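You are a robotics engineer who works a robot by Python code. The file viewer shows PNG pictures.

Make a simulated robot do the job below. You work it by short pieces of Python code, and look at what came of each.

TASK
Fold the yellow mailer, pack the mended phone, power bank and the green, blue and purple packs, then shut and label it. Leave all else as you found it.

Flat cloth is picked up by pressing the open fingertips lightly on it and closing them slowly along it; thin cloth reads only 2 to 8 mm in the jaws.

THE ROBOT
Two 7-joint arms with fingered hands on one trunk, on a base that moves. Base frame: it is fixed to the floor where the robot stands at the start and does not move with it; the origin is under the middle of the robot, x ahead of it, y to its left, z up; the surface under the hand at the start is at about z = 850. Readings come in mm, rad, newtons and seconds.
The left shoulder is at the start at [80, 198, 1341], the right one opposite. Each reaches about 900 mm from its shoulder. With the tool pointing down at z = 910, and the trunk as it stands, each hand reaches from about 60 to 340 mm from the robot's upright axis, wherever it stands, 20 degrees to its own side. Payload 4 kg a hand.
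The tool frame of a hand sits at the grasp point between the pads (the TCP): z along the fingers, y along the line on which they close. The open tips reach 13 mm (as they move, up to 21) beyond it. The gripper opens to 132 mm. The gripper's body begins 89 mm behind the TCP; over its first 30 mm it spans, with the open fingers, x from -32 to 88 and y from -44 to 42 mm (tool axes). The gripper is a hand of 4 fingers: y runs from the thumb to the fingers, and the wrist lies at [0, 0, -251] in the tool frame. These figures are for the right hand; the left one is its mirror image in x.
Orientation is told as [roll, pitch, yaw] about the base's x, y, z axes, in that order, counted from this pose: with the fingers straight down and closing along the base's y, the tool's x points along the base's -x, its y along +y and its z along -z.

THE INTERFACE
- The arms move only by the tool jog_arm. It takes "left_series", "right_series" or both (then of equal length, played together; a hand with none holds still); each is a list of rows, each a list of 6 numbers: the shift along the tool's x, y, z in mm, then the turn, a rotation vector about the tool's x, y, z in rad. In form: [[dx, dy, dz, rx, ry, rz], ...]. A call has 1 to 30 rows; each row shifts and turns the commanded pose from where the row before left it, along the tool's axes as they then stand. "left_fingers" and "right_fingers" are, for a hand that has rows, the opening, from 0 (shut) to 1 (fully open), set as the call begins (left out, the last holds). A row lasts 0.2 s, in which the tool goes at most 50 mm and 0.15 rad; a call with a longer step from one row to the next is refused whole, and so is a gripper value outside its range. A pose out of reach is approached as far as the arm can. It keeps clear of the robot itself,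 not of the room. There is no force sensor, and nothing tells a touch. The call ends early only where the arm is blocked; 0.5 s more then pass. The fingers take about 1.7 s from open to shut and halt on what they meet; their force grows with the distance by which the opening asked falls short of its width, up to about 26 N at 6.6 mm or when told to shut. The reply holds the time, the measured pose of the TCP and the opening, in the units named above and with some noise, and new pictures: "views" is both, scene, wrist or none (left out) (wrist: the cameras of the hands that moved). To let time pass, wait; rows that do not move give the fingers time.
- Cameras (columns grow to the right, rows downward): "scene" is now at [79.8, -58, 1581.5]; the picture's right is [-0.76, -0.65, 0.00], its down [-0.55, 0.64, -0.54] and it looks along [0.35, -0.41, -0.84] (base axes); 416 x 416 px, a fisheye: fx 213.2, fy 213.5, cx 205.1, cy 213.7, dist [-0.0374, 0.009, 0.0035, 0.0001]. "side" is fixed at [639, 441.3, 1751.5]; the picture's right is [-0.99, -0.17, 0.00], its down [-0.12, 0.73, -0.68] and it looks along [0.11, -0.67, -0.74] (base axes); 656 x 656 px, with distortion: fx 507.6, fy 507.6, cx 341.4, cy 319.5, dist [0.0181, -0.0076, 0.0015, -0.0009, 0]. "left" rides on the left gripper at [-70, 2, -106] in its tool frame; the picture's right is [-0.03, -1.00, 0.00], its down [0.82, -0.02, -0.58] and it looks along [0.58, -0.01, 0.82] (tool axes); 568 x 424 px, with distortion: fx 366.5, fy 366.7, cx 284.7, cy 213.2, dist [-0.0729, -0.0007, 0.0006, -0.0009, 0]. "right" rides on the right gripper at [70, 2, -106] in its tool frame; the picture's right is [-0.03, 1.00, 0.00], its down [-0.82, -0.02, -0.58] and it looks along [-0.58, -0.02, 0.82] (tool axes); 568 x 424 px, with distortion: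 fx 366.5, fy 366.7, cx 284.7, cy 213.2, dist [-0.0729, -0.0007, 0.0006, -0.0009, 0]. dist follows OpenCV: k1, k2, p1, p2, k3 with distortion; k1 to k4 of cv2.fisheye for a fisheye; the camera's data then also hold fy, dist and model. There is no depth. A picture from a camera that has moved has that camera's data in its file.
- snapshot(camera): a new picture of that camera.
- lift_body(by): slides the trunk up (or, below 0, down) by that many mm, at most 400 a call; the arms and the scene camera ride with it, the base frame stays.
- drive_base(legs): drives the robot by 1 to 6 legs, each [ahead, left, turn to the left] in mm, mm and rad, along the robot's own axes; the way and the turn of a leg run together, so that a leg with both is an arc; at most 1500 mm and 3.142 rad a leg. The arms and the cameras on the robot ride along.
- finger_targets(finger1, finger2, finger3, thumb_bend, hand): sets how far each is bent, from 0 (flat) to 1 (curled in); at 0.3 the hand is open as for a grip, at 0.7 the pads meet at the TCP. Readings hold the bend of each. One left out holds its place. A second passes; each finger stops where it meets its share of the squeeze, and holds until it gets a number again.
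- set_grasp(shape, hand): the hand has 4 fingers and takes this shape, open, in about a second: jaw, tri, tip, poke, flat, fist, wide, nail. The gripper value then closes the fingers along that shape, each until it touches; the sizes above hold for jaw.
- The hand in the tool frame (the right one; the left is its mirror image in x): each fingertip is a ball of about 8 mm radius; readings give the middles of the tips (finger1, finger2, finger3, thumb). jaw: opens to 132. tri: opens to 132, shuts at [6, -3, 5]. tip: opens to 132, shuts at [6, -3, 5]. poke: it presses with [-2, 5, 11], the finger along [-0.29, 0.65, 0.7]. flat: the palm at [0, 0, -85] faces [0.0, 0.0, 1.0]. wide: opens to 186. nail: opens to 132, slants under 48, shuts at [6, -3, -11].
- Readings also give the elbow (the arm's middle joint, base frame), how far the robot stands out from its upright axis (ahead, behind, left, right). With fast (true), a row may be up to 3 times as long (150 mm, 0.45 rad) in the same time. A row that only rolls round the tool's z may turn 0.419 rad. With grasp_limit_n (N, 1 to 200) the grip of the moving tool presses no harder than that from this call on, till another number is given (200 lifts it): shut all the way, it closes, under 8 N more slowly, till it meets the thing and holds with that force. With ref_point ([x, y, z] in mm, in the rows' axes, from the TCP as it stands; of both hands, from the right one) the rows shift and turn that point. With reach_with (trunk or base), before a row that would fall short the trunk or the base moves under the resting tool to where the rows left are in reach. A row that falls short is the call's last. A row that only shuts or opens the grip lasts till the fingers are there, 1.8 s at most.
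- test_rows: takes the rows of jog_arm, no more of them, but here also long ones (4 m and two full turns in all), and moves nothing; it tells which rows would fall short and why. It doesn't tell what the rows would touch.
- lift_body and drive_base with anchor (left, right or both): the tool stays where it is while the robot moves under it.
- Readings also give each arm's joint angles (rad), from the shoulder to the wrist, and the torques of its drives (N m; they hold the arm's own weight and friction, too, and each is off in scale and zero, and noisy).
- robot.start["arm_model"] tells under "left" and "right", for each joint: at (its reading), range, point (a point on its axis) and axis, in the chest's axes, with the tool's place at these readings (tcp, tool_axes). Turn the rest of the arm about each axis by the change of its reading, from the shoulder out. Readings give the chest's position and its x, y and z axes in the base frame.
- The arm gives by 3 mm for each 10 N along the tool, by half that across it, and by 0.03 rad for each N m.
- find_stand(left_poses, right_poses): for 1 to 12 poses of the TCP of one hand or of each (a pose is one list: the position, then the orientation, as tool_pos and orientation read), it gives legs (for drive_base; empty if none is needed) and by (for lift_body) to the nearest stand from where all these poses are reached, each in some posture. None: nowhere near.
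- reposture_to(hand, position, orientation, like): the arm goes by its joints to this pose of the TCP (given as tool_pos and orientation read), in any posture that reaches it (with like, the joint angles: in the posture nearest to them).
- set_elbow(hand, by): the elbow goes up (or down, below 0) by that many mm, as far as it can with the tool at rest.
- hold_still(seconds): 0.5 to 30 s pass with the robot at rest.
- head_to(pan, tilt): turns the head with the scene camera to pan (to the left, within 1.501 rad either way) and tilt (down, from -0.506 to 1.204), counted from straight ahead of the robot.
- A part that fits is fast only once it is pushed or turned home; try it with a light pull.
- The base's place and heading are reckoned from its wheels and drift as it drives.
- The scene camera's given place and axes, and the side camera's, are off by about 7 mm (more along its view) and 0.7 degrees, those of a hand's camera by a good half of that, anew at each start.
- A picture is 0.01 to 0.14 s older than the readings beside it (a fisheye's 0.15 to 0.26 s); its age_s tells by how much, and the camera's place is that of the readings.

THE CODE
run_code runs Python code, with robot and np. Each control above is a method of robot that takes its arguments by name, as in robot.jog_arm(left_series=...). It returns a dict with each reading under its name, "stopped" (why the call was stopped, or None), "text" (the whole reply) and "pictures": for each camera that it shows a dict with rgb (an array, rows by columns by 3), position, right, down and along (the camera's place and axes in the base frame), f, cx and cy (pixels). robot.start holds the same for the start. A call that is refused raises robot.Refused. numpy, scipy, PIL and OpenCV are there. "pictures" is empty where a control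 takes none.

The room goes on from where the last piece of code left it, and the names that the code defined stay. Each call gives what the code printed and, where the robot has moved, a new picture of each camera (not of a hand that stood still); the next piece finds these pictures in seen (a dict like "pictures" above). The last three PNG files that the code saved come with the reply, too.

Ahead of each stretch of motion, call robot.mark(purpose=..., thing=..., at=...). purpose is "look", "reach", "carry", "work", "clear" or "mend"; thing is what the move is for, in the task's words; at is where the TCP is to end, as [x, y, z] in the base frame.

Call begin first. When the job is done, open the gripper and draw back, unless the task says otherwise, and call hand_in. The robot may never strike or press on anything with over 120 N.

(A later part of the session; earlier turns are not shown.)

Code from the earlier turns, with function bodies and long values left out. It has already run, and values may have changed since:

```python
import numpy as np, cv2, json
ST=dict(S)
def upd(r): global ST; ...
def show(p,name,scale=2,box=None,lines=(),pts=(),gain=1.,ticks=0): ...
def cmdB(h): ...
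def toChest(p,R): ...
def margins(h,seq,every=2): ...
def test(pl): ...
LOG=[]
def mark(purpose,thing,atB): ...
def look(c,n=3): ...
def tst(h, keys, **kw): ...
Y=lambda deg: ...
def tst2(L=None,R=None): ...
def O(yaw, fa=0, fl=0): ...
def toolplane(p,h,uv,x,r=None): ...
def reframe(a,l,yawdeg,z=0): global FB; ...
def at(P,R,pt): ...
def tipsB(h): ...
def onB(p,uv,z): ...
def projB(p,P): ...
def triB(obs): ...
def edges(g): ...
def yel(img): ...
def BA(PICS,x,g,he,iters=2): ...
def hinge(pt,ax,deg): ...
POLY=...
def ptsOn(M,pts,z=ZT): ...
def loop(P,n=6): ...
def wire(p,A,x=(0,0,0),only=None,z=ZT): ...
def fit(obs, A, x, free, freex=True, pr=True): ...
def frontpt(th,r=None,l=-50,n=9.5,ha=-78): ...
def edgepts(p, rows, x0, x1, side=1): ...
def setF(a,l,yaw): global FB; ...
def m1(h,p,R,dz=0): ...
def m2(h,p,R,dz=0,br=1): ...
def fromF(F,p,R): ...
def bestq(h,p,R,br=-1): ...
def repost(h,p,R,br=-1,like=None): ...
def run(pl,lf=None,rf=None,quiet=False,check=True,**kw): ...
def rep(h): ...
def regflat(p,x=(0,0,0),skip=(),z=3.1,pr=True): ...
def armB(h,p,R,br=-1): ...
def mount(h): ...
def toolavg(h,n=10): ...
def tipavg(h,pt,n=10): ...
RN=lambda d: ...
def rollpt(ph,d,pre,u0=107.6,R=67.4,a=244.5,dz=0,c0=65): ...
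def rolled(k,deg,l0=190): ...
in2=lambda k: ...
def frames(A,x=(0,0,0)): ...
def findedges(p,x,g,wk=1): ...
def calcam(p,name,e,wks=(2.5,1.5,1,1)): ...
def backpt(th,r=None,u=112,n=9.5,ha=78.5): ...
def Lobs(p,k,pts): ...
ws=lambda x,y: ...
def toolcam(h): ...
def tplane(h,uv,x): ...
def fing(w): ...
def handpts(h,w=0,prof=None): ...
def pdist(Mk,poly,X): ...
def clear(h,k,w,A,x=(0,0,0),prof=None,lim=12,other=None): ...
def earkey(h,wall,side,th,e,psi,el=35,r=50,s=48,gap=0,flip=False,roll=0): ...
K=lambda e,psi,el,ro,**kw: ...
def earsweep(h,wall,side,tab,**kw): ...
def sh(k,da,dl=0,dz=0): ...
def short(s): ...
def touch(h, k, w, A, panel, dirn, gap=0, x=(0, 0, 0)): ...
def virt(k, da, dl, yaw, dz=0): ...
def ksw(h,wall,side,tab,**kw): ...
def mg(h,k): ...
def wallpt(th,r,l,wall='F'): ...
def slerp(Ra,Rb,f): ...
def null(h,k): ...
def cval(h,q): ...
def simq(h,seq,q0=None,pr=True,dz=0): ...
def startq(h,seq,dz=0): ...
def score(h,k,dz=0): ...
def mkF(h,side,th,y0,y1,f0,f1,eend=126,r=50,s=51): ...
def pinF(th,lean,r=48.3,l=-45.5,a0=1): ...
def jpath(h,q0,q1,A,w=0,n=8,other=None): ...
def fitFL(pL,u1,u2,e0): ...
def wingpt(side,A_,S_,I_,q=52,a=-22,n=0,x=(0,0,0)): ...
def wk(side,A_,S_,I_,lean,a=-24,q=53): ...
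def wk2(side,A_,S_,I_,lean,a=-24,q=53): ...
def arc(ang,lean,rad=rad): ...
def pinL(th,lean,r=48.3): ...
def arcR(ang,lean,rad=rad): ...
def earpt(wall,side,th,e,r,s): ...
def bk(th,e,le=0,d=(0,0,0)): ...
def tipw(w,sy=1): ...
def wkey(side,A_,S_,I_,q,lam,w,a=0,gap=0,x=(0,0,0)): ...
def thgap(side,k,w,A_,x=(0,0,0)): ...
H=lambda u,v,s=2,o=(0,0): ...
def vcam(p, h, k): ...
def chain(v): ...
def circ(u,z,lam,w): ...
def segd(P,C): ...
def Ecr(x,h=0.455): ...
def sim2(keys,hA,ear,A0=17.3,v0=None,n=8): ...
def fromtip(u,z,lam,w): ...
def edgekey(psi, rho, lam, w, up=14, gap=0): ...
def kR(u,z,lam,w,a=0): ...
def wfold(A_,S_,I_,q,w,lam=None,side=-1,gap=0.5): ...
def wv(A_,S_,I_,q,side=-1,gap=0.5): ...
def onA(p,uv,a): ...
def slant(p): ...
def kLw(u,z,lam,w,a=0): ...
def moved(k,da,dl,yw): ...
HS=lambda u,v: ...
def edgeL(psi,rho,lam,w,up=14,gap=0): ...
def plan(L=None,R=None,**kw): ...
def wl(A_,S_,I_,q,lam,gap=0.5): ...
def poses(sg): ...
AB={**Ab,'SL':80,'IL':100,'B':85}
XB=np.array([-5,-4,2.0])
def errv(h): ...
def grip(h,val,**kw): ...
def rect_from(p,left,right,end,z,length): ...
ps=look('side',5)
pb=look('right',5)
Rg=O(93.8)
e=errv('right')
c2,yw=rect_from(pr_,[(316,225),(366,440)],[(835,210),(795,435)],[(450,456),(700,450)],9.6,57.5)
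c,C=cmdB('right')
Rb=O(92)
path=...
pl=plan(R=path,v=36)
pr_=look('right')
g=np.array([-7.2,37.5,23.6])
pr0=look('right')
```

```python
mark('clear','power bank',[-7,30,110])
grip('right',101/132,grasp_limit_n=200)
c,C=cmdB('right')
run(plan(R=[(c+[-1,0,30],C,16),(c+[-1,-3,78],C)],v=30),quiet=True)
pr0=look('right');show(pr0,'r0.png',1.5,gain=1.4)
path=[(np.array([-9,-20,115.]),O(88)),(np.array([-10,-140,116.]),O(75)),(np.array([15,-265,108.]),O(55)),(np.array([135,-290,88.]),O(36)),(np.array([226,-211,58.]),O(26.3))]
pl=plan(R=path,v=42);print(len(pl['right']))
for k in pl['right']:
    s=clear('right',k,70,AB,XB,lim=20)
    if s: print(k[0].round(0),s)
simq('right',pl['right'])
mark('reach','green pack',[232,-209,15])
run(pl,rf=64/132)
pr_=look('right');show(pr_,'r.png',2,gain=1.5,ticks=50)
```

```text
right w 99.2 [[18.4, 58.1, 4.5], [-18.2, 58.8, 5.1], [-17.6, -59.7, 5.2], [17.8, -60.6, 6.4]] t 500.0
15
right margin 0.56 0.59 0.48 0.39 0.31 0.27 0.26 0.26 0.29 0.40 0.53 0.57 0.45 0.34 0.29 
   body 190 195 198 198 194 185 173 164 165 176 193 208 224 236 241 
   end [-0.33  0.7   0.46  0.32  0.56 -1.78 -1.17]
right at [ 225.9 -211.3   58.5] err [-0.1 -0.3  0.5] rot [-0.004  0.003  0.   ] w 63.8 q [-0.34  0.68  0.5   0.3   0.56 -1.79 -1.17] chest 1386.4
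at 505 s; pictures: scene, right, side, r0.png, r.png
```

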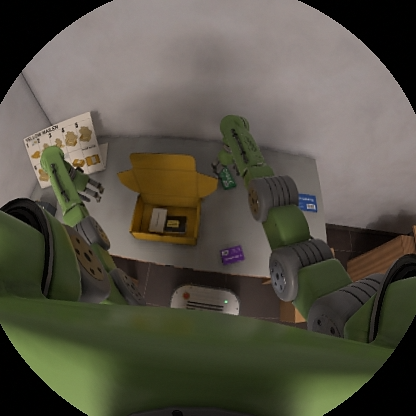

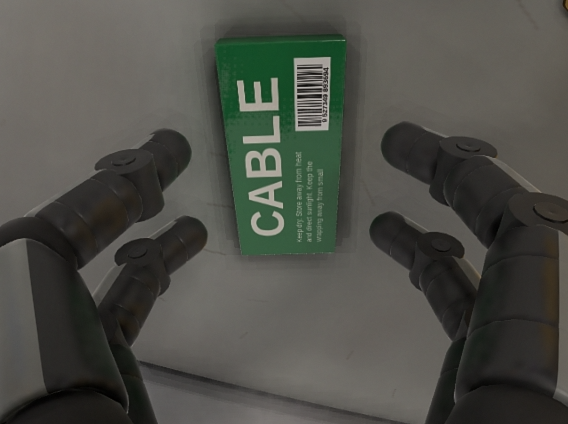

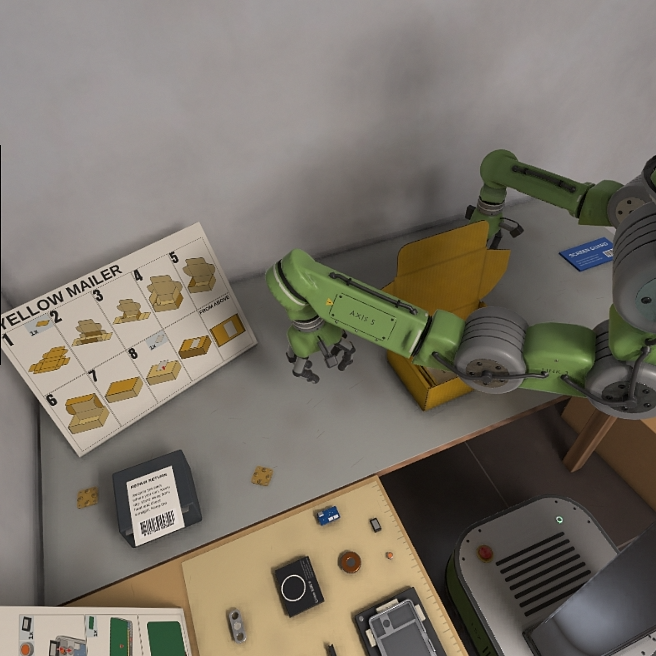

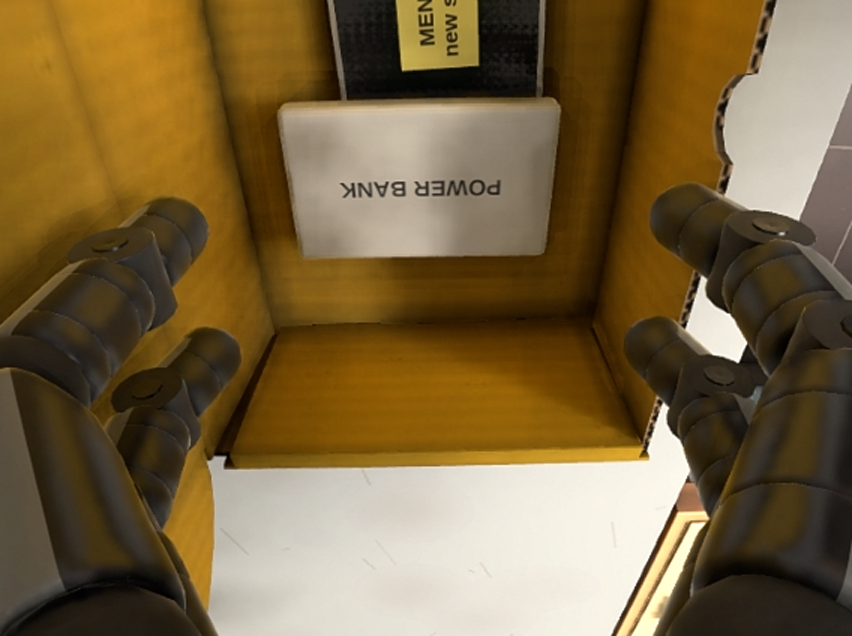

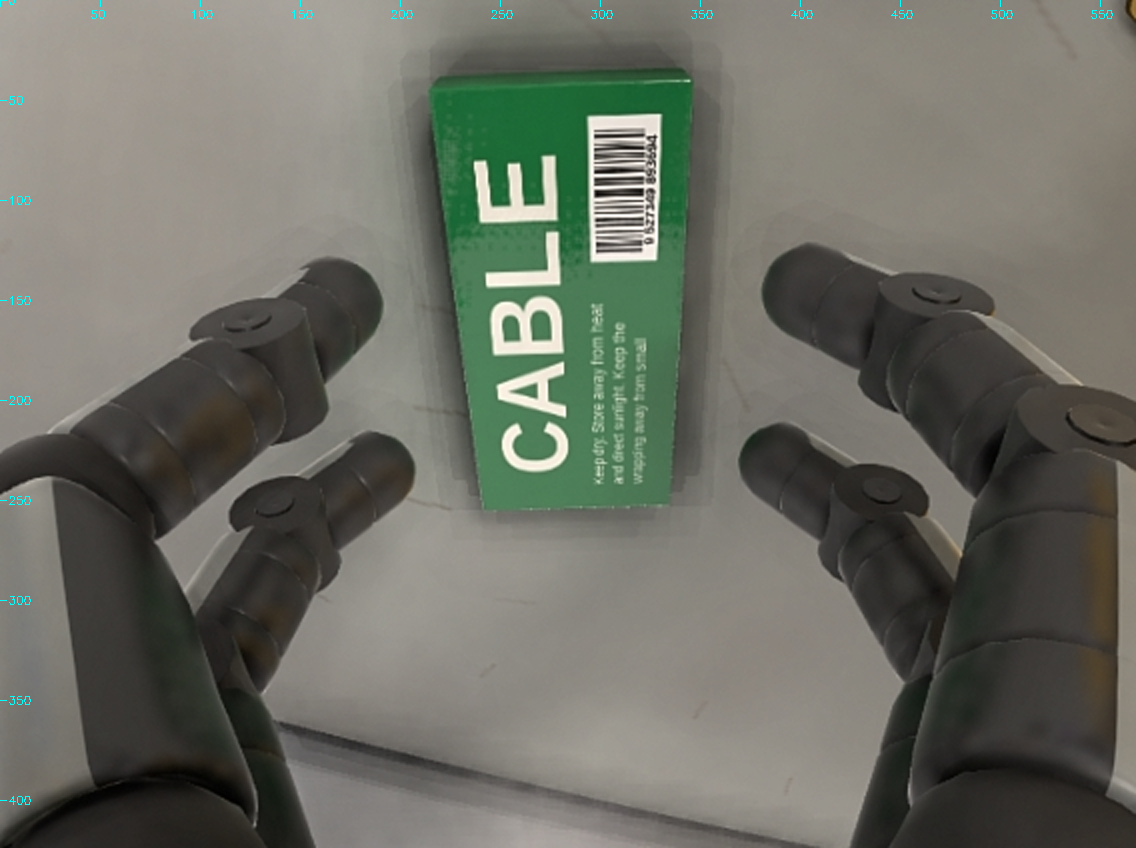

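```python
for z in (12,14,16): print(z,[onB(pr_,H(*u),z)[0][:2].round(1).tolist() for u in [(429,89),(693,81),(668,506),(482,510)]])
print('foot',[onB(pr_,H(*u),0)[0][:2].round(1).tolist() for u in [(438,76),(686,68)]])
c2,yw=rect_from(pr_,[(429,89),(482,510)],[(693,81),(668,506)],[(482,510),(668,506)],13,110.5)
Rg=O(yw);g=np.r_[c2,15.3];e=np.array([1.0,-0.6,0.6])
mark('reach','green pack',g)
run(plan(R=[(g-e+[0,0,18],Rg,18),(g-e,Rg,7)],v=18))
print(tipsB('right').round(1),ST['right_joint torques'])
pb=look('right');show(pb,'r.png',2,gain=1.5)
```

```text
12 [[196.3, -256.0], [173.0, -209.3], [272.2, -159.7], [295.3, -206.7]]
14 [[195.8, -255.8], [172.8, -209.7], [270.7, -160.8], [293.6, -207.2]]
16 [[195.3, -255.7], [172.7, -210.1], [269.3, -161.9], [291.8, -207.6]]
foot [[195.8, -256.1], [172.4, -209.3]]
centre [ 233.5 -208.3] yaw 26.5 width 52.0
right at [ 233.3 -208.4   13.9] err [ 0.8 -0.8 -0.8] rot [-0.001 -0.     0.001] w 63.9 q [-0.34  0.98  0.07  0.22  0.44 -1.51 -1.28] chest 1386.4
[[ 198.4 -181.7    8.2]
 [ 231.4 -165.4    8.8]
 [ 267.7 -236.2    8.4]
 [ 235.1 -252.4    8.6]] [0.5, 20.09, 11.38, 4.55, 0.27, -0.1, 0.12]
at 506 s; pictures: scene, right, side, r.png
```

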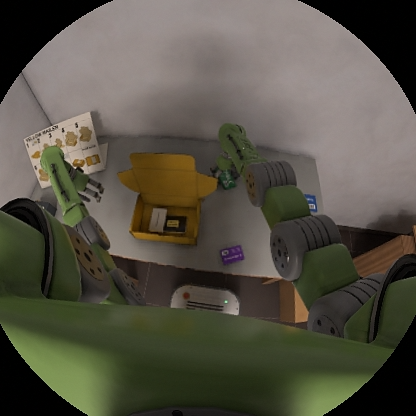

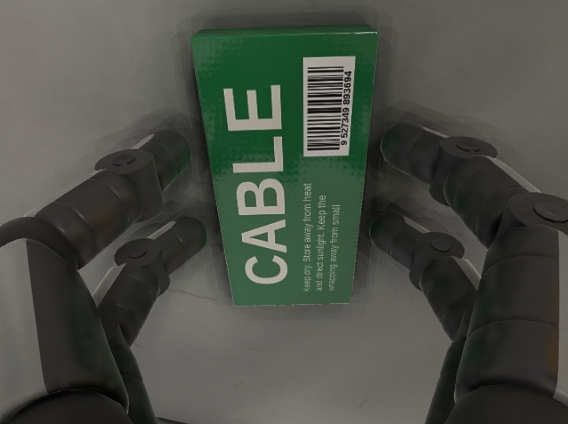

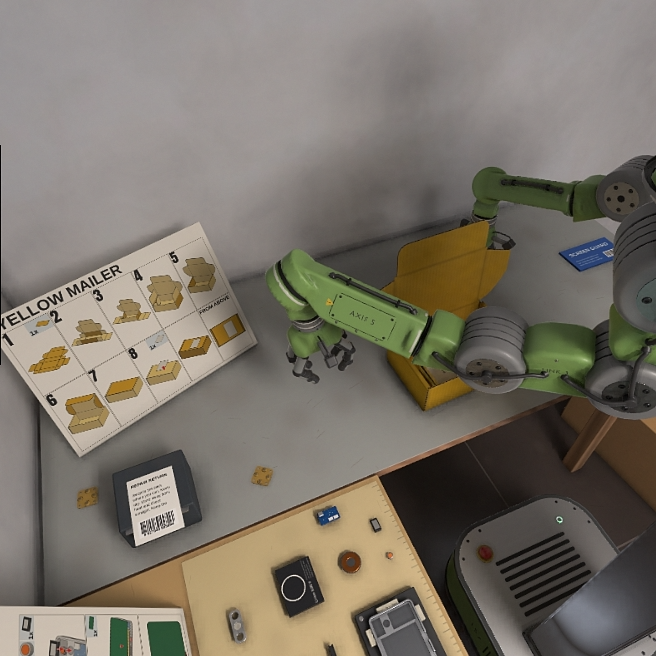

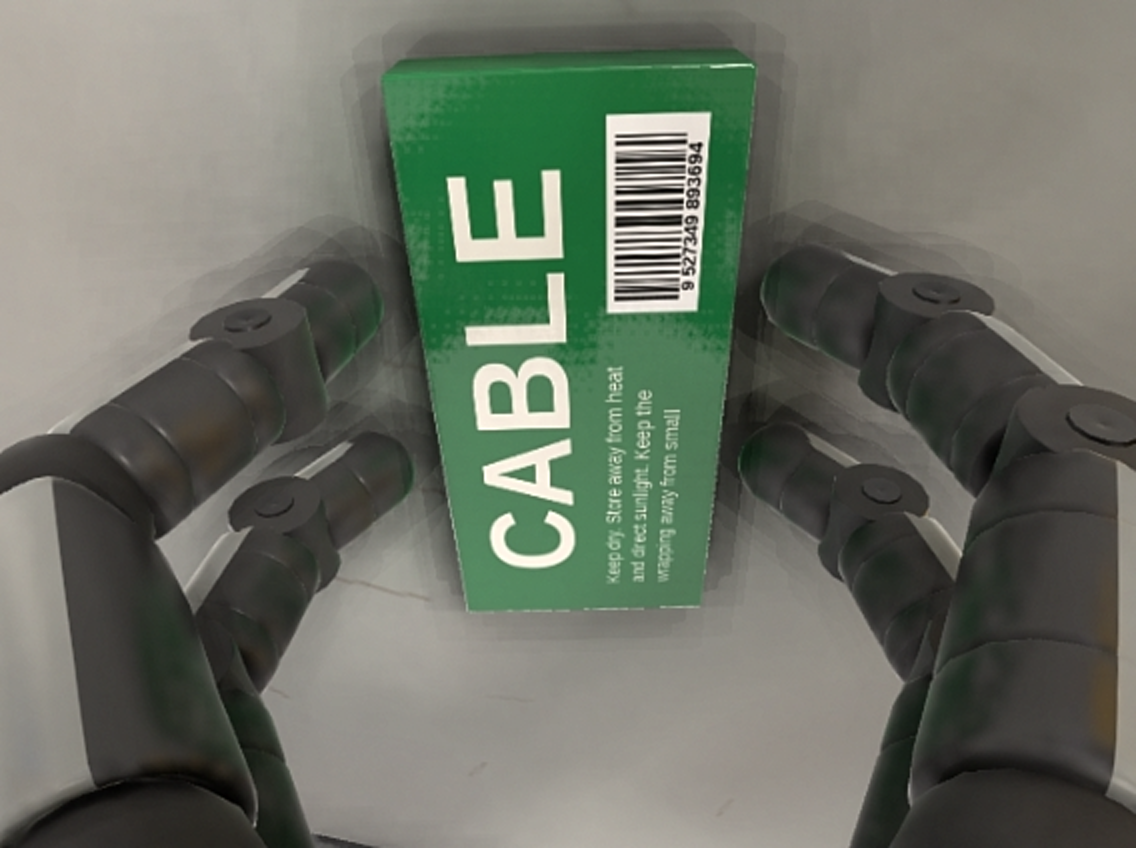

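```python
print([triB([(pr_,H(*a_)),(pb,H(*b_))])[0].round(1) for a_,b_ in [((482,510),(468,611)),((668,506),(702,606)),((429,89),(382,76)),((693,81),(757,64))]])
grip('right',0,grasp_limit_n=7)
r=upd(robot.hold_still(seconds=0.6));print(ST['right_gripper_width'],ST['right_fingertips'],ST['right_joint torques']);rep('right')
pr0=look('right');show(pr0,'r.png',2,gain=1.5)
```

```text
[array([ 295. , -206.5,   12.2]), array([ 271.8, -159.7,   12.2]), array([ 197.6, -256.3,    7.4]), array([ 173.4, -208.5,    8.7])]
right w 48.3 [[17.9, 32.5, 4.3], [-18.0, 32.5, 4.7], [-18.0, -30.4, 4.8], [17.7, -31.1, 5.5]] t 507.9
48.3 [[17.9, 32.5, 4.3], [-18.0, 32.5, 4.7], [-18.0, -30.4, 4.8], [17.7, -31.1, 5.5]] [0.68, 20.79, 11.73, 4.57, 0.13, -0.08, 0.1]
right at [ 233.3 -208.3   13.6] err [ 0.8 -0.7 -1.1] rot [-0.001 -0.     0.001] w 48.3 q [-0.34  0.98  0.07  0.22  0.44 -1.51 -1.28] chest 1386.4
at 508 s; pictures: scene, right, side, r.png
```

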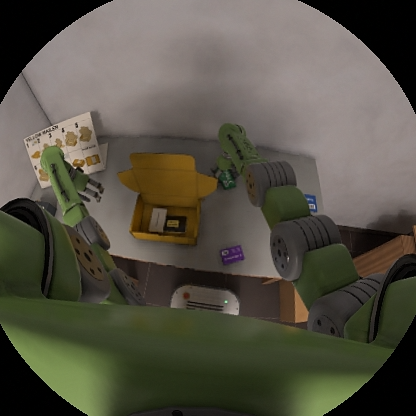

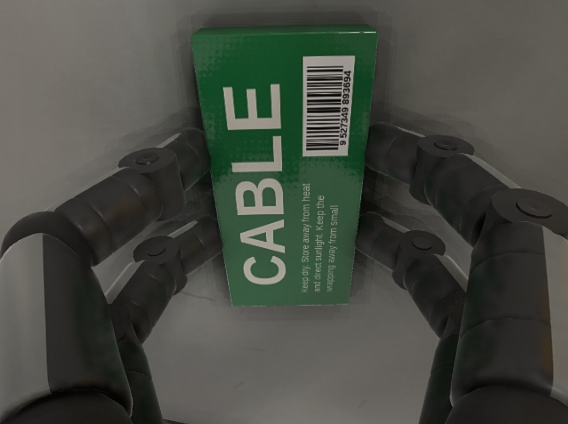

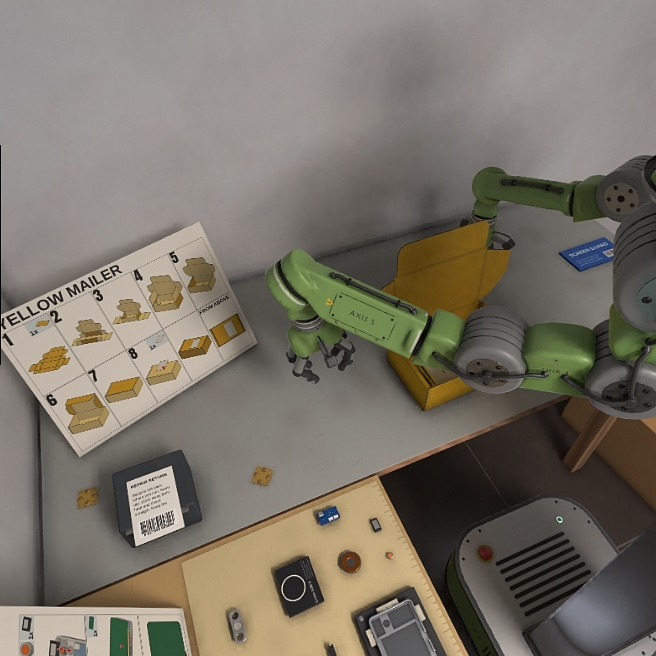

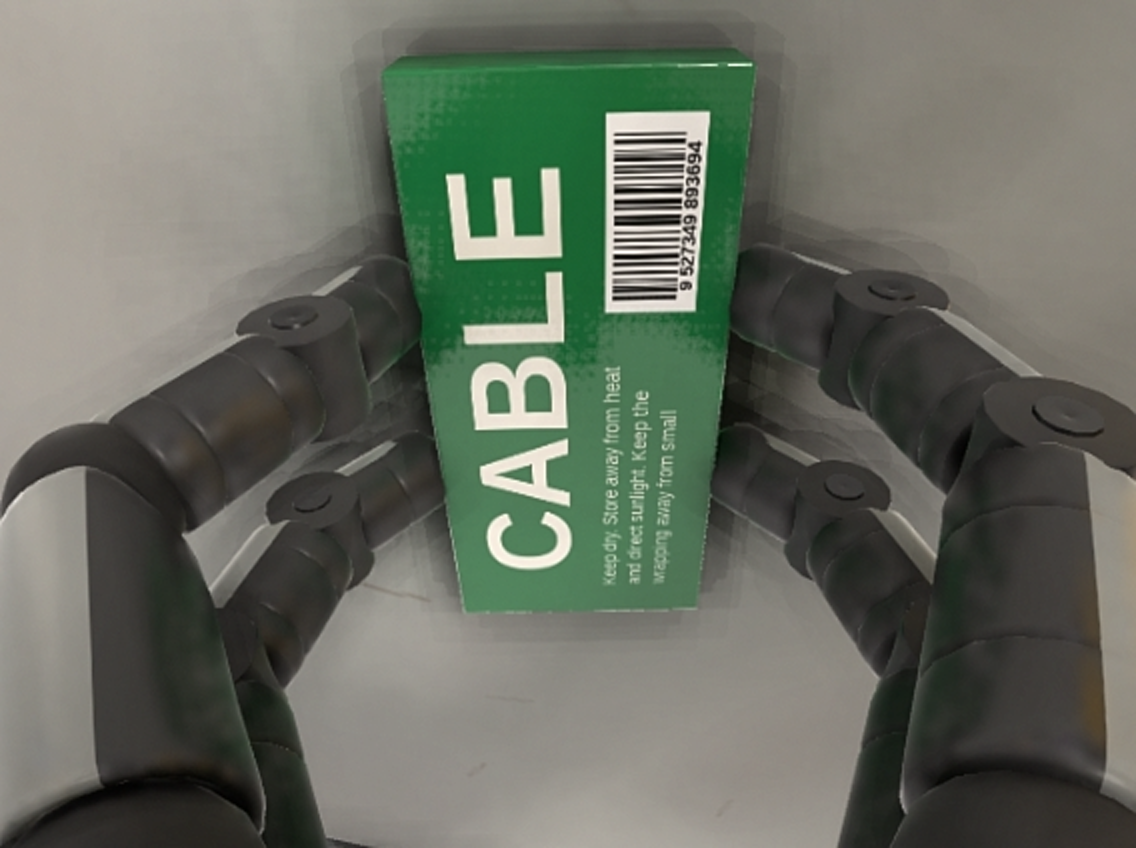

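```python
c,C=cmdB('right');Rb=O(2)
path=[(c+[-2,-2,24],C,14),(np.array([150,-285,72.]),O(22)),(np.array([15,-268,104.]),O(12)),(np.array([-12,-160,114.]),O(5)),(np.array([-10,-60,112.]),Rb),(np.array([-10,-43,100.]),Rb)]
pl=plan(R=path,v=36);print(len(pl['right']))
def objclear(k,half,A,x):
    P=np.array([[sx*half[0]*f,sy*half[1],half[2]] for sx in (-1,1) for sy in (-1,1) for f in (1,.5,0)]);X=k[0]+P@k[1].T;M=frames(A,x)
    d=[(pdist(M[n],POLY[n],X).min(),n) for n in POLY];return min(d)
for k in pl['right']:
    s=clear('right',k,50,AB,XB,lim=18);d=objclear(k,(55,26,13),AB,XB)
    if s or d[0]<25: print(k[0].round(0),s,'obj %.0f %s'%d)
simq('right',pl['right'])
mark('carry','green pack',[-9,-44,25])
run(pl)
print(ST['right_gripper_width'],ST['right_fingertips'])
pr_=look('right');show(pr_,'r.png',2,gain=1.3,lines=wire(pr_,AB,XB,only=['base','SR','F','B'],z=3))
```

```text
17
[ 232. -208.   20.] table:f1.0 6.6 obj 128 AR
[ -12. -154.  114.]  obj 21 SR
[ -11. -118.  114.]  obj 24 F
[-10. -82. 113.]  obj 20 SR
[-10. -52. 108.]  obj 22 F
[-10. -43. 100.]  obj 16 F
right margin 0.16 0.16 0.16 0.23 0.31 0.38 0.27 0.11 0.02 0.02 0.03 0.03 0.05 0.11 0.20 0.29 0.34 
   body 251 248 243 231 213 197 181 166 158 158 167 180 190 196 199 199 199 
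   end [-0.86 -0.08  1.32  0.46  0.71 -2.1  -0.06]
right at [ -7.9 -43.3  99.3] err [ 2.1 -0.3 -0.7] rot [-0.005  0.003  0.001] w 48.3 q [-0.86 -0.04  1.14  0.65  0.78 -2.21  0.  ] chest 1388.6
48.3 [[17.9, 32.5, 4.3], [-18.0, 32.5, 4.7], [-18.0, -30.4, 4.8], [17.7, -31.1, 5.5]]
at 512 s; pictures: scene, right, side, r.png
```

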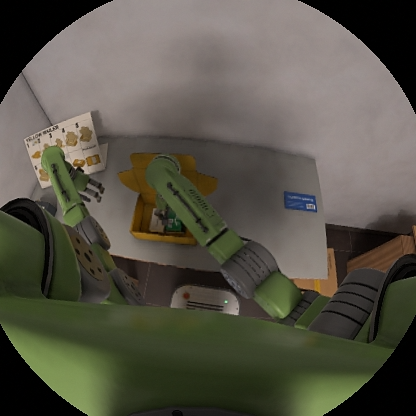

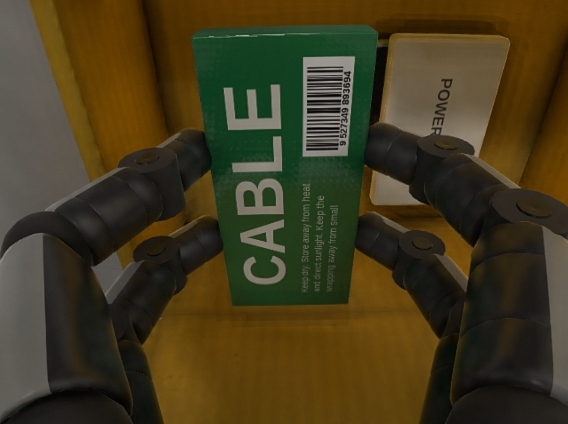

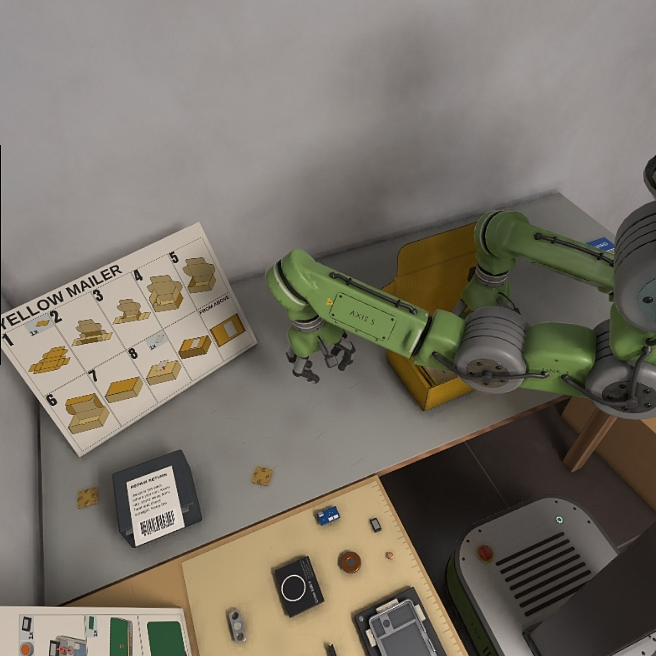

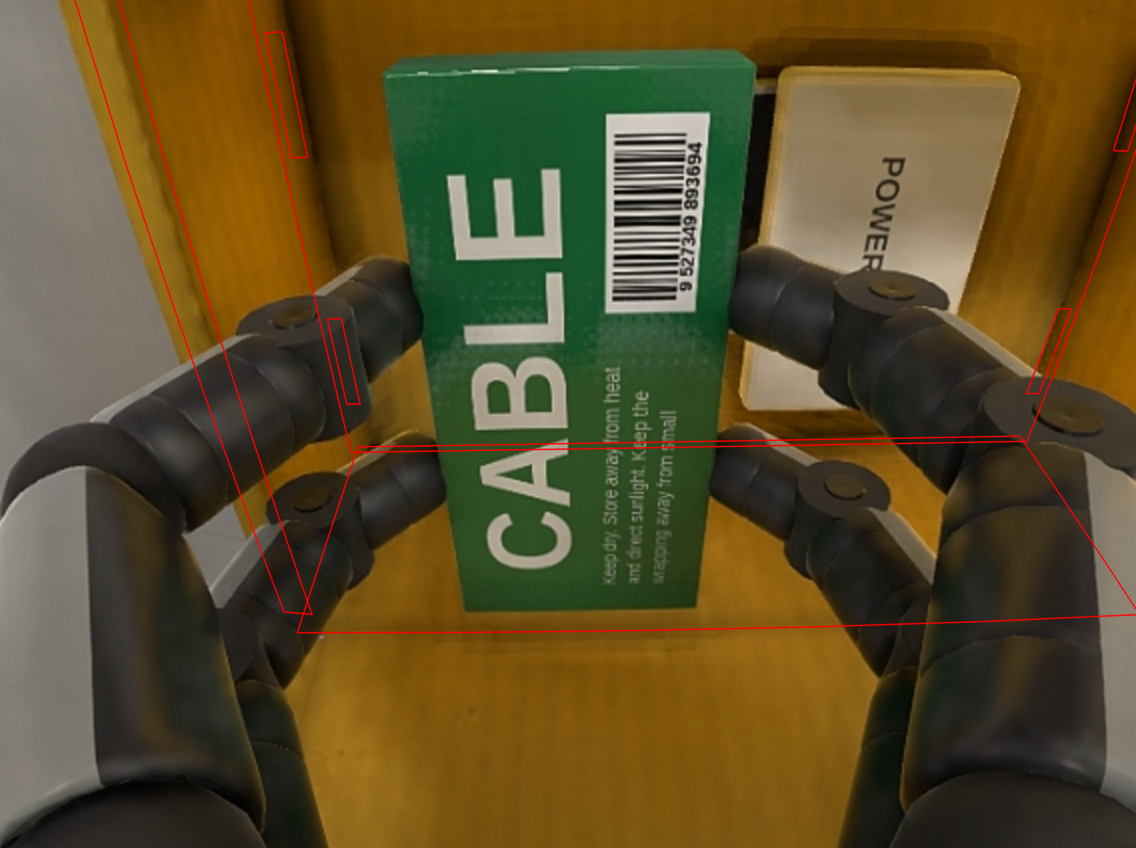

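```python
print(onB(pr_,H(776,80),24).round(1),onB(pr_,H(740,400),24).round(1))
g=np.array([-11,-43,24.0])
mark('carry','green pack',g)
run(plan(R=[(g+[0,0,10],Rb,20),(g,Rb,5)],v=20))
print(ST['right_joint torques'],ST['right_gripper_width'])
pr0=look('right');show(pr0,'r0.png',1.5,gain=1.6)
```

```text
[[-50.3   2.7  24. ]] [[38.5  6.5 24. ]]
right at [ -8.1 -43.5  25.5] err [ 2.9 -0.5  1.5] rot [-0.001  0.002  0.003] w 48.3 q [-0.86  0.01  0.94  0.66  0.64 -1.97 -0.14] chest 1387.9
[0.35, 12.39, 10.69, 4.5, 0.29, 0.03, 0.07] 48.3
at 514 s; pictures: scene, right, side, r0.png
```

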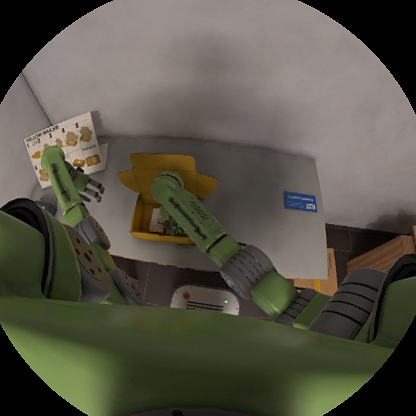

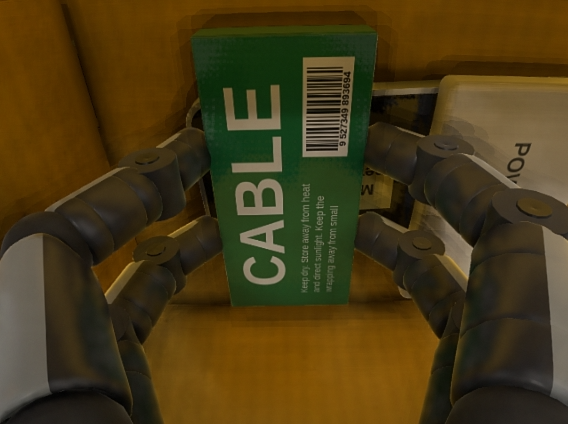

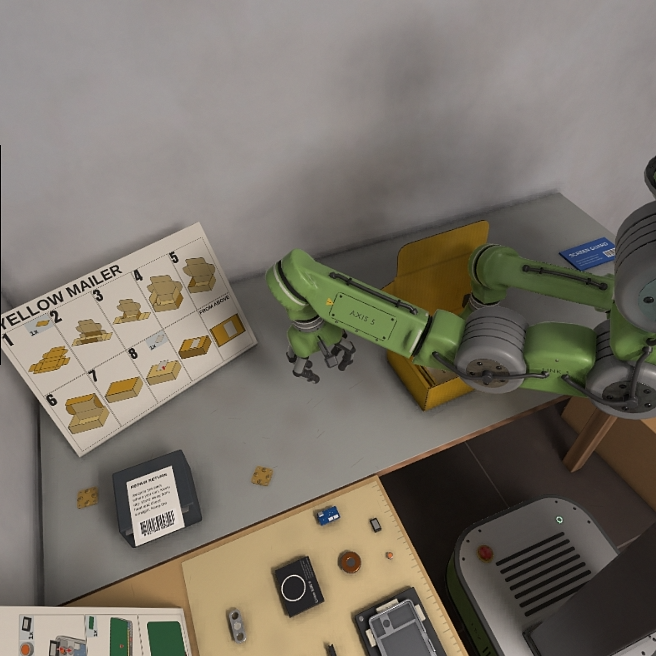

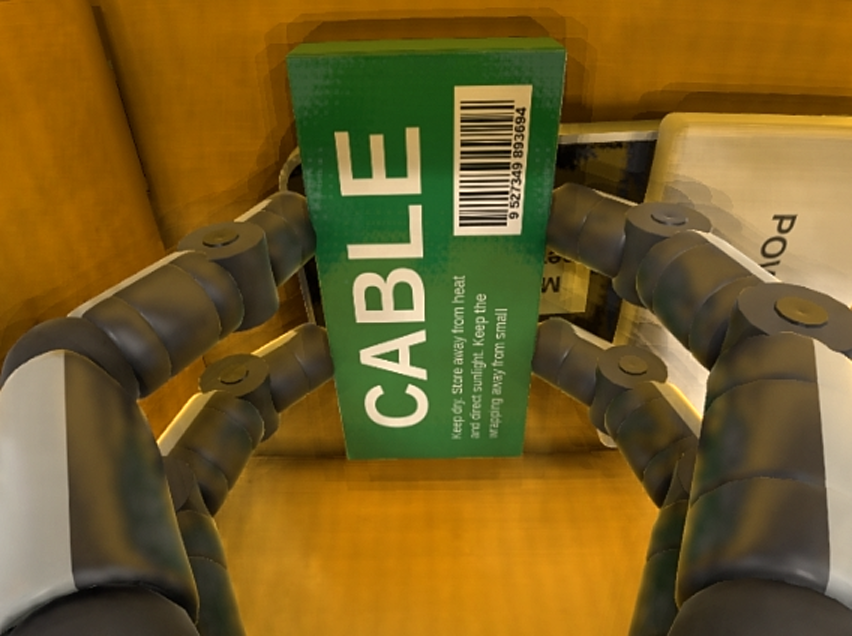

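```python
mark('clear','green pack',[-11,-43,110])
grip('right',56/132,grasp_limit_n=200)
c,C=cmdB('right')
run(plan(R=[(c+[0,0,30],C,16),(c+[0,-1,78],C)],v=30),quiet=True)
pr0=look('right');show(pr0,'r0.png',1.5,gain=1.6)
path=[(np.array([-10,-60,114.]),O(10)),(np.array([-10,-160,114.]),O(38)),(np.array([15,-290,102.]),O(62)),(np.array([100,-450,80.]),O(82)),(np.array([164,-556,48.]),O(91))]
pl=plan(R=path,v=42);print(len(pl['right']))
for k in pl['right']:
    s=clear('right',k,94,AB,XB,lim=14)
    if s: print(k[0].round(0),s)
o=simq('right',pl['right']+[(np.array([166,-556,13.]),O(91))])
assert min(x[0] for x in o)>0.08
mark('reach','blue pack',[166,-556,13])
run(pl,rf=94/132)
pr_=look('right');show(pr_,'r.png',2,gain=1.2,ticks=50)
```

```text
right w 54.0 [[17.8, 34.0, 4.8], [-18.1, 33.5, 3.9], [-17.8, -35.5, 5.3], [18.0, -34.7, 4.8]] t 514.8
18
right margin 0.51 0.47 0.46 0.44 0.42 0.41 0.37 0.34 0.32 0.30 0.30 0.32 0.34 0.38 0.46 0.47 0.30 0.24 0.16 
   body 198 199 199 198 195 191 185 176 169 164 163 167 179 194 210 228 247 254 261 
   end [ 0.31  0.45  0.29  0.88  0.65 -1.98 -2.84]
right at [ 166.4 -556.3   47.6] err [ 2.4 -0.3 -0.4] rot [-0.002  0.004 -0.005] w 92.1 q [ 0.3   0.37  0.47  0.86  0.72 -2.11 -2.76] chest 1386.4
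at 521 s; pictures: scene, right, side, r0.png, r.png
```

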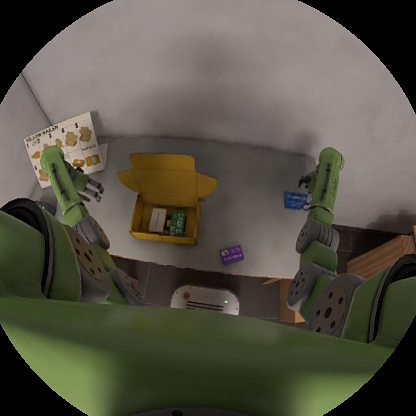

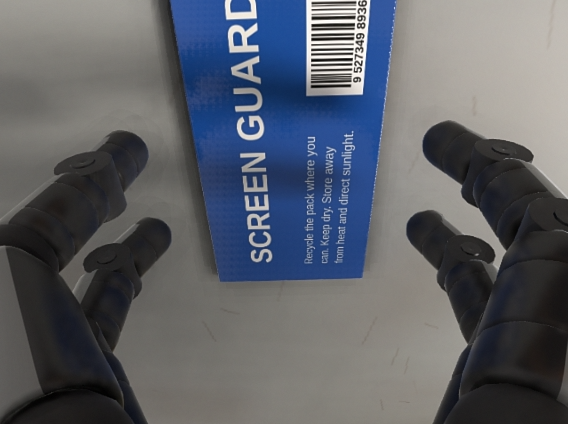

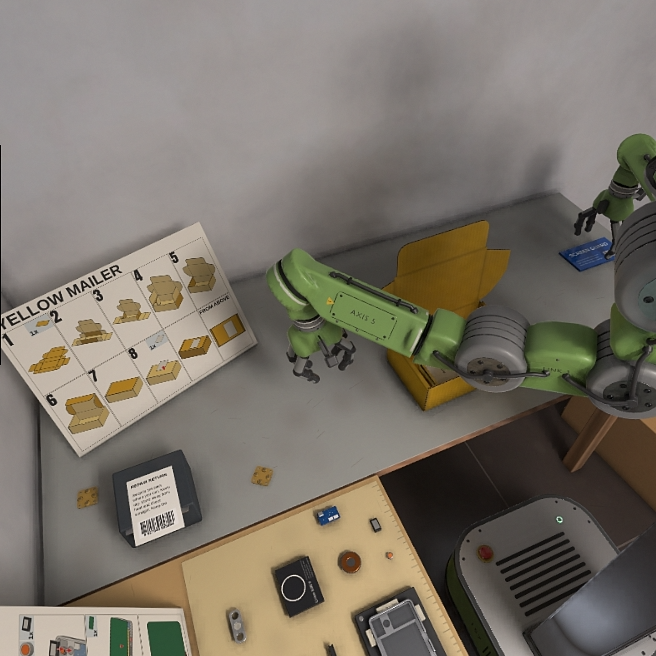

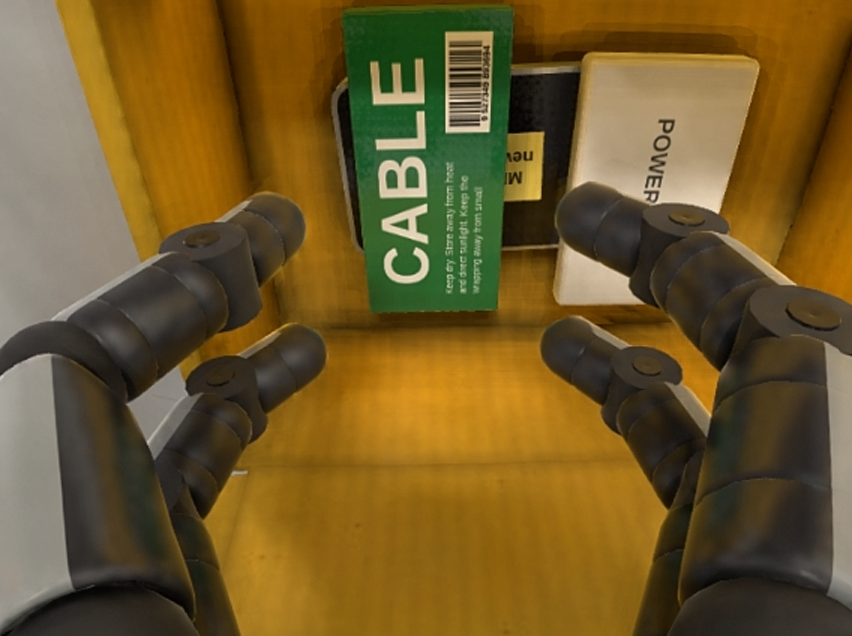

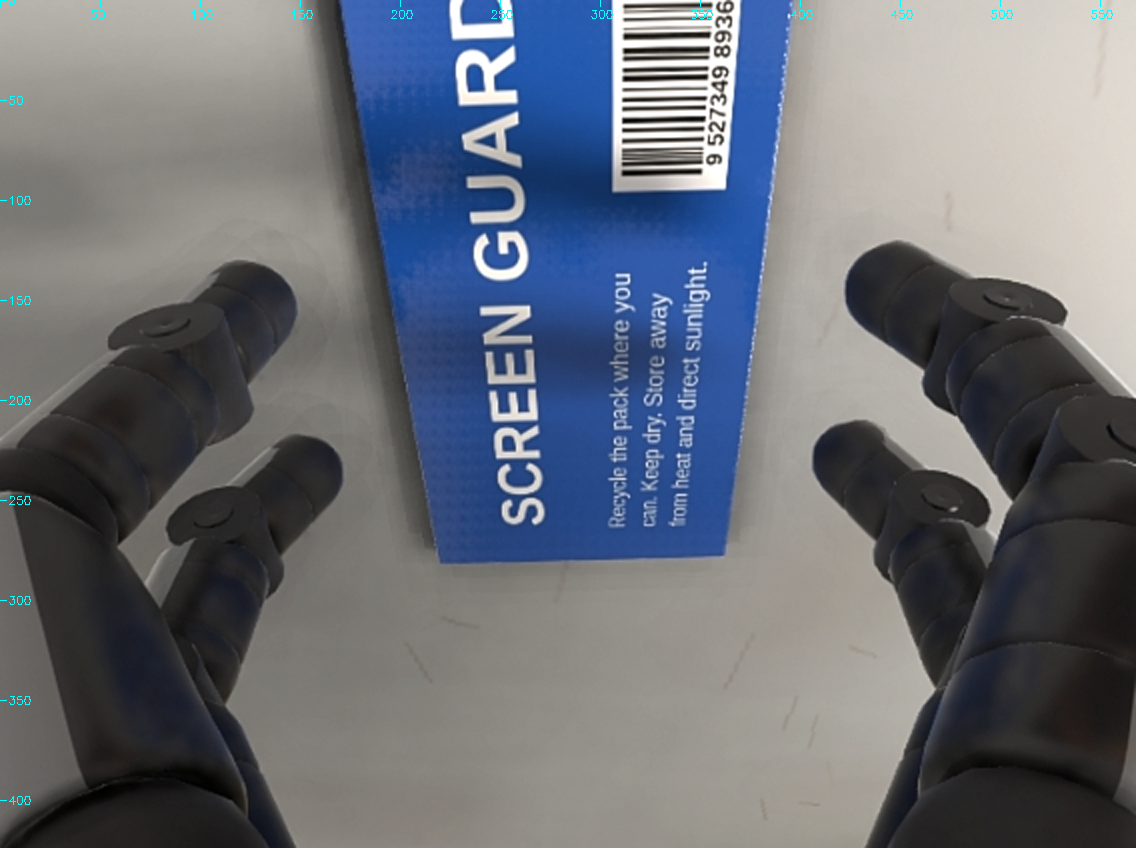

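```python
A_=onB(ps,(603.8,236.4),7)[0];B_=onB(ps,(558.7,251.8),7)[0];Lb=np.linalg.norm(A_-B_);print(A_.round(1),B_.round(1),Lb)
c2,yw=rect_from(pr_,[(340,3),(440,562)],[(792,3),(725,555)],[(440,562),(725,555)],7,Lb)
Rg=O(yw);g=np.r_[c2,11.6];e=np.array([2.2,-0.4,0.0])
mark('reach','blue pack',g)
run(plan(R=[(g-e+[0,0,14],Rg,14),(g-e,Rg,5)],v=14),rf=90/132)
print(tipsB('right').round(1),ST['right_joint torques'],LOG[-2]['right_joint torques'])
pb=look('right');show(pb,'r.png',2,gain=1.3)
```

```text
[ 207.9 -637.1    7. ] [ 204.7 -476.3    7. ] 160.8591751942708
centre [ 165.  -556.3] yaw 90.9 width 81.5
right at [ 164.7 -557.1   14.2] err [ 1.9 -1.2  2.6] rot [-0.002  0.004 -0.004] w 90.3 q [ 0.31  0.41  0.38  0.83  0.65 -1.97 -2.84] chest 1386.4
[[ 111.1 -575.7    9.1]
 [ 111.4 -540.1    9.7]
 [ 217.8 -537.8    8.6]
 [ 218.  -574.1    8.5]] [0.68, 14.07, 9.85, 4.21, 0.22, 0.07, 0.08] [-0.09, 16.35, 11.91, 5.51, 0.05, 0.02, 0.1]
at 522 s; pictures: scene, right, side, r.png
```

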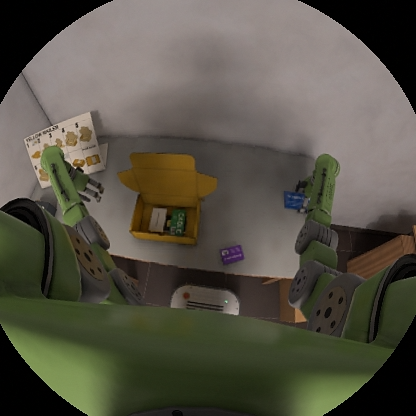

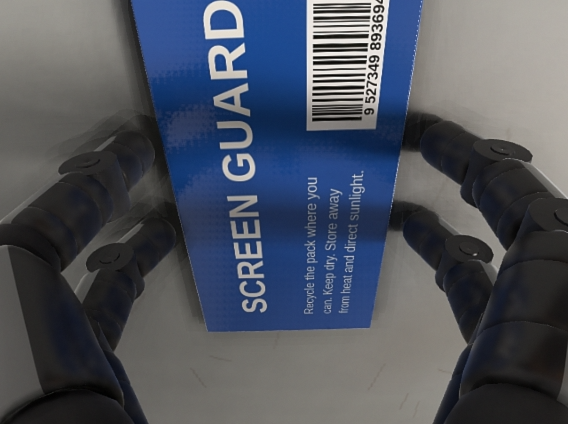

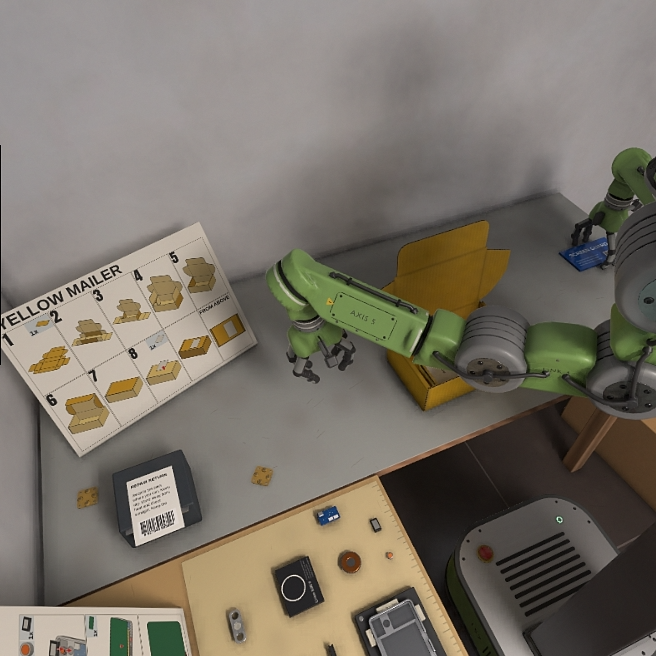

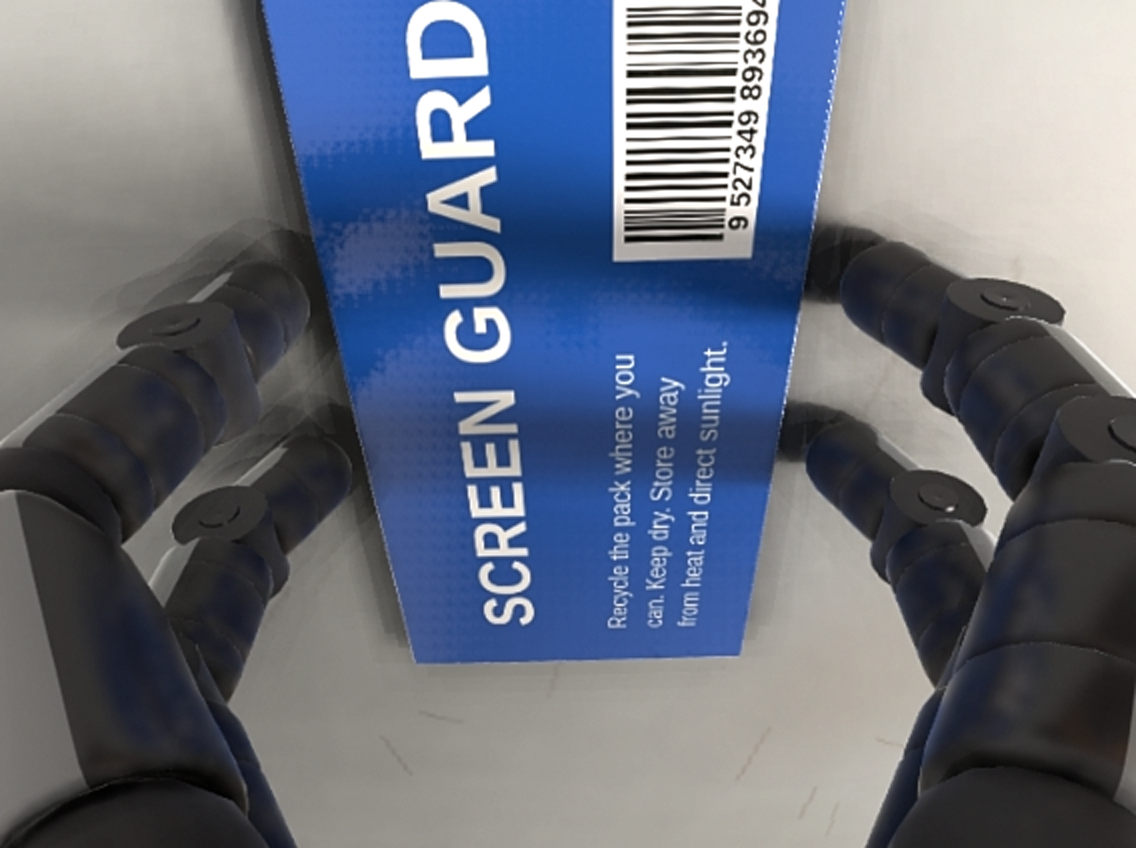

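```python
pb=look('right',6)
for z in (5,7,9): print(z,end=' ');rect_from(pb,[(260,3),(413,662)],[(847,3),(741,655)],[(413,662),(741,655)],z,Lb)
print([triB([(pr_,H(*a_)),(pb,H(*b_))])[0].round(1) for a_,b_ in [((440,562),(413,662)),((725,555),(741,655)),((612,191),(612,261)),((726,189),(752,258))]])
show(pb,'r.png',10,box=(385,95,465,175),gain=2.5,ticks=10)
show(pb,'r2.png',10,box=(100,105,180,185),gain=2.5,ticks=10)
```

```text
5 centre [ 164.3 -555.7] yaw 90.7 width 82.9
7 centre [ 164.3 -558.4] yaw 90.7 width 81.5
9 centre [ 164.3 -561. ] yaw 90.7 width 80.0
[array([ 2.063e+02, -4.684e+02,  2.000e-01]), array([ 120.7, -470.2,    0.8]), array([ 156.3, -577.5,   -3. ]), array([ 132. , -578.8,    0. ])]
at 522 s; pictures: r.png, r2.png
```

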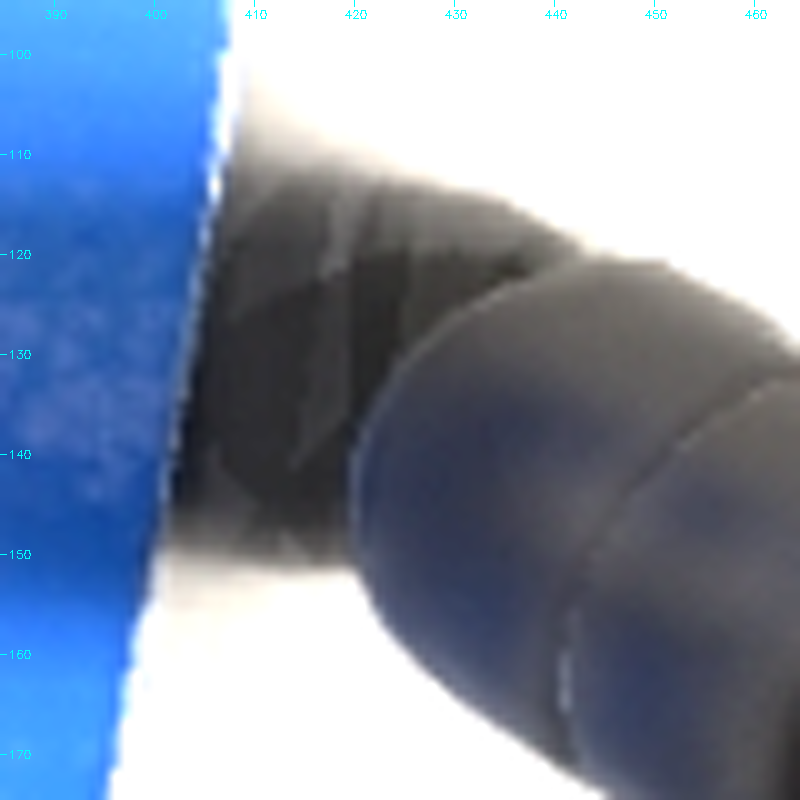

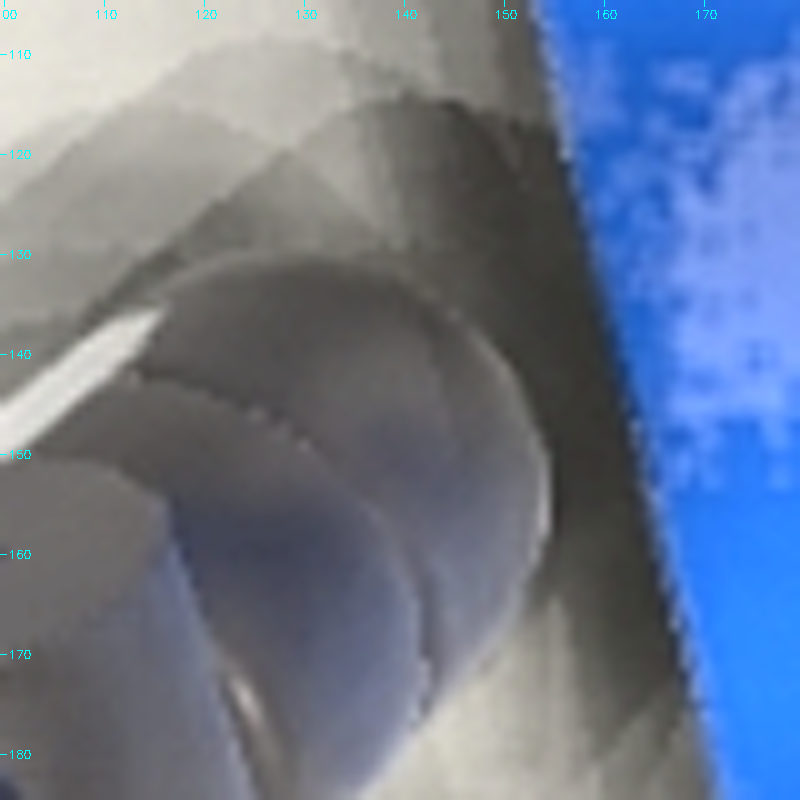

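```python
grip('right',0,grasp_limit_n=6)
r=upd(robot.hold_still(seconds=1.0));print(ST['right_gripper_width'],ST['right_fingertips'],ST['right_joint torques']);rep('right')
pr0=look('right');show(pr0,'r0.png',2,gain=1.3)
```

```text
right w 77.0 [[18.3, 47.2, 4.1], [-18.3, 46.6, 4.9], [-18.2, -45.3, 4.9], [17.2, -47.0, 5.1]] t 523.8
76.4 [[18.2, 46.1, 5.4], [-17.9, 45.8, 4.9], [-18.2, -45.3, 4.9], [17.2, -47.0, 5.1]] [0.28, 14.54, 9.43, 3.79, 0.25, 0.15, 0.04]
right at [ 164.5 -557.2   14.3] err [ 1.7 -1.3  2.7] rot [-0.002 -0.    -0.004] w 76.4 q [ 0.31  0.4   0.38  0.83  0.65 -1.97 -2.84] chest 1386.4
at 525 s; pictures: scene, right, side, r0.png
```

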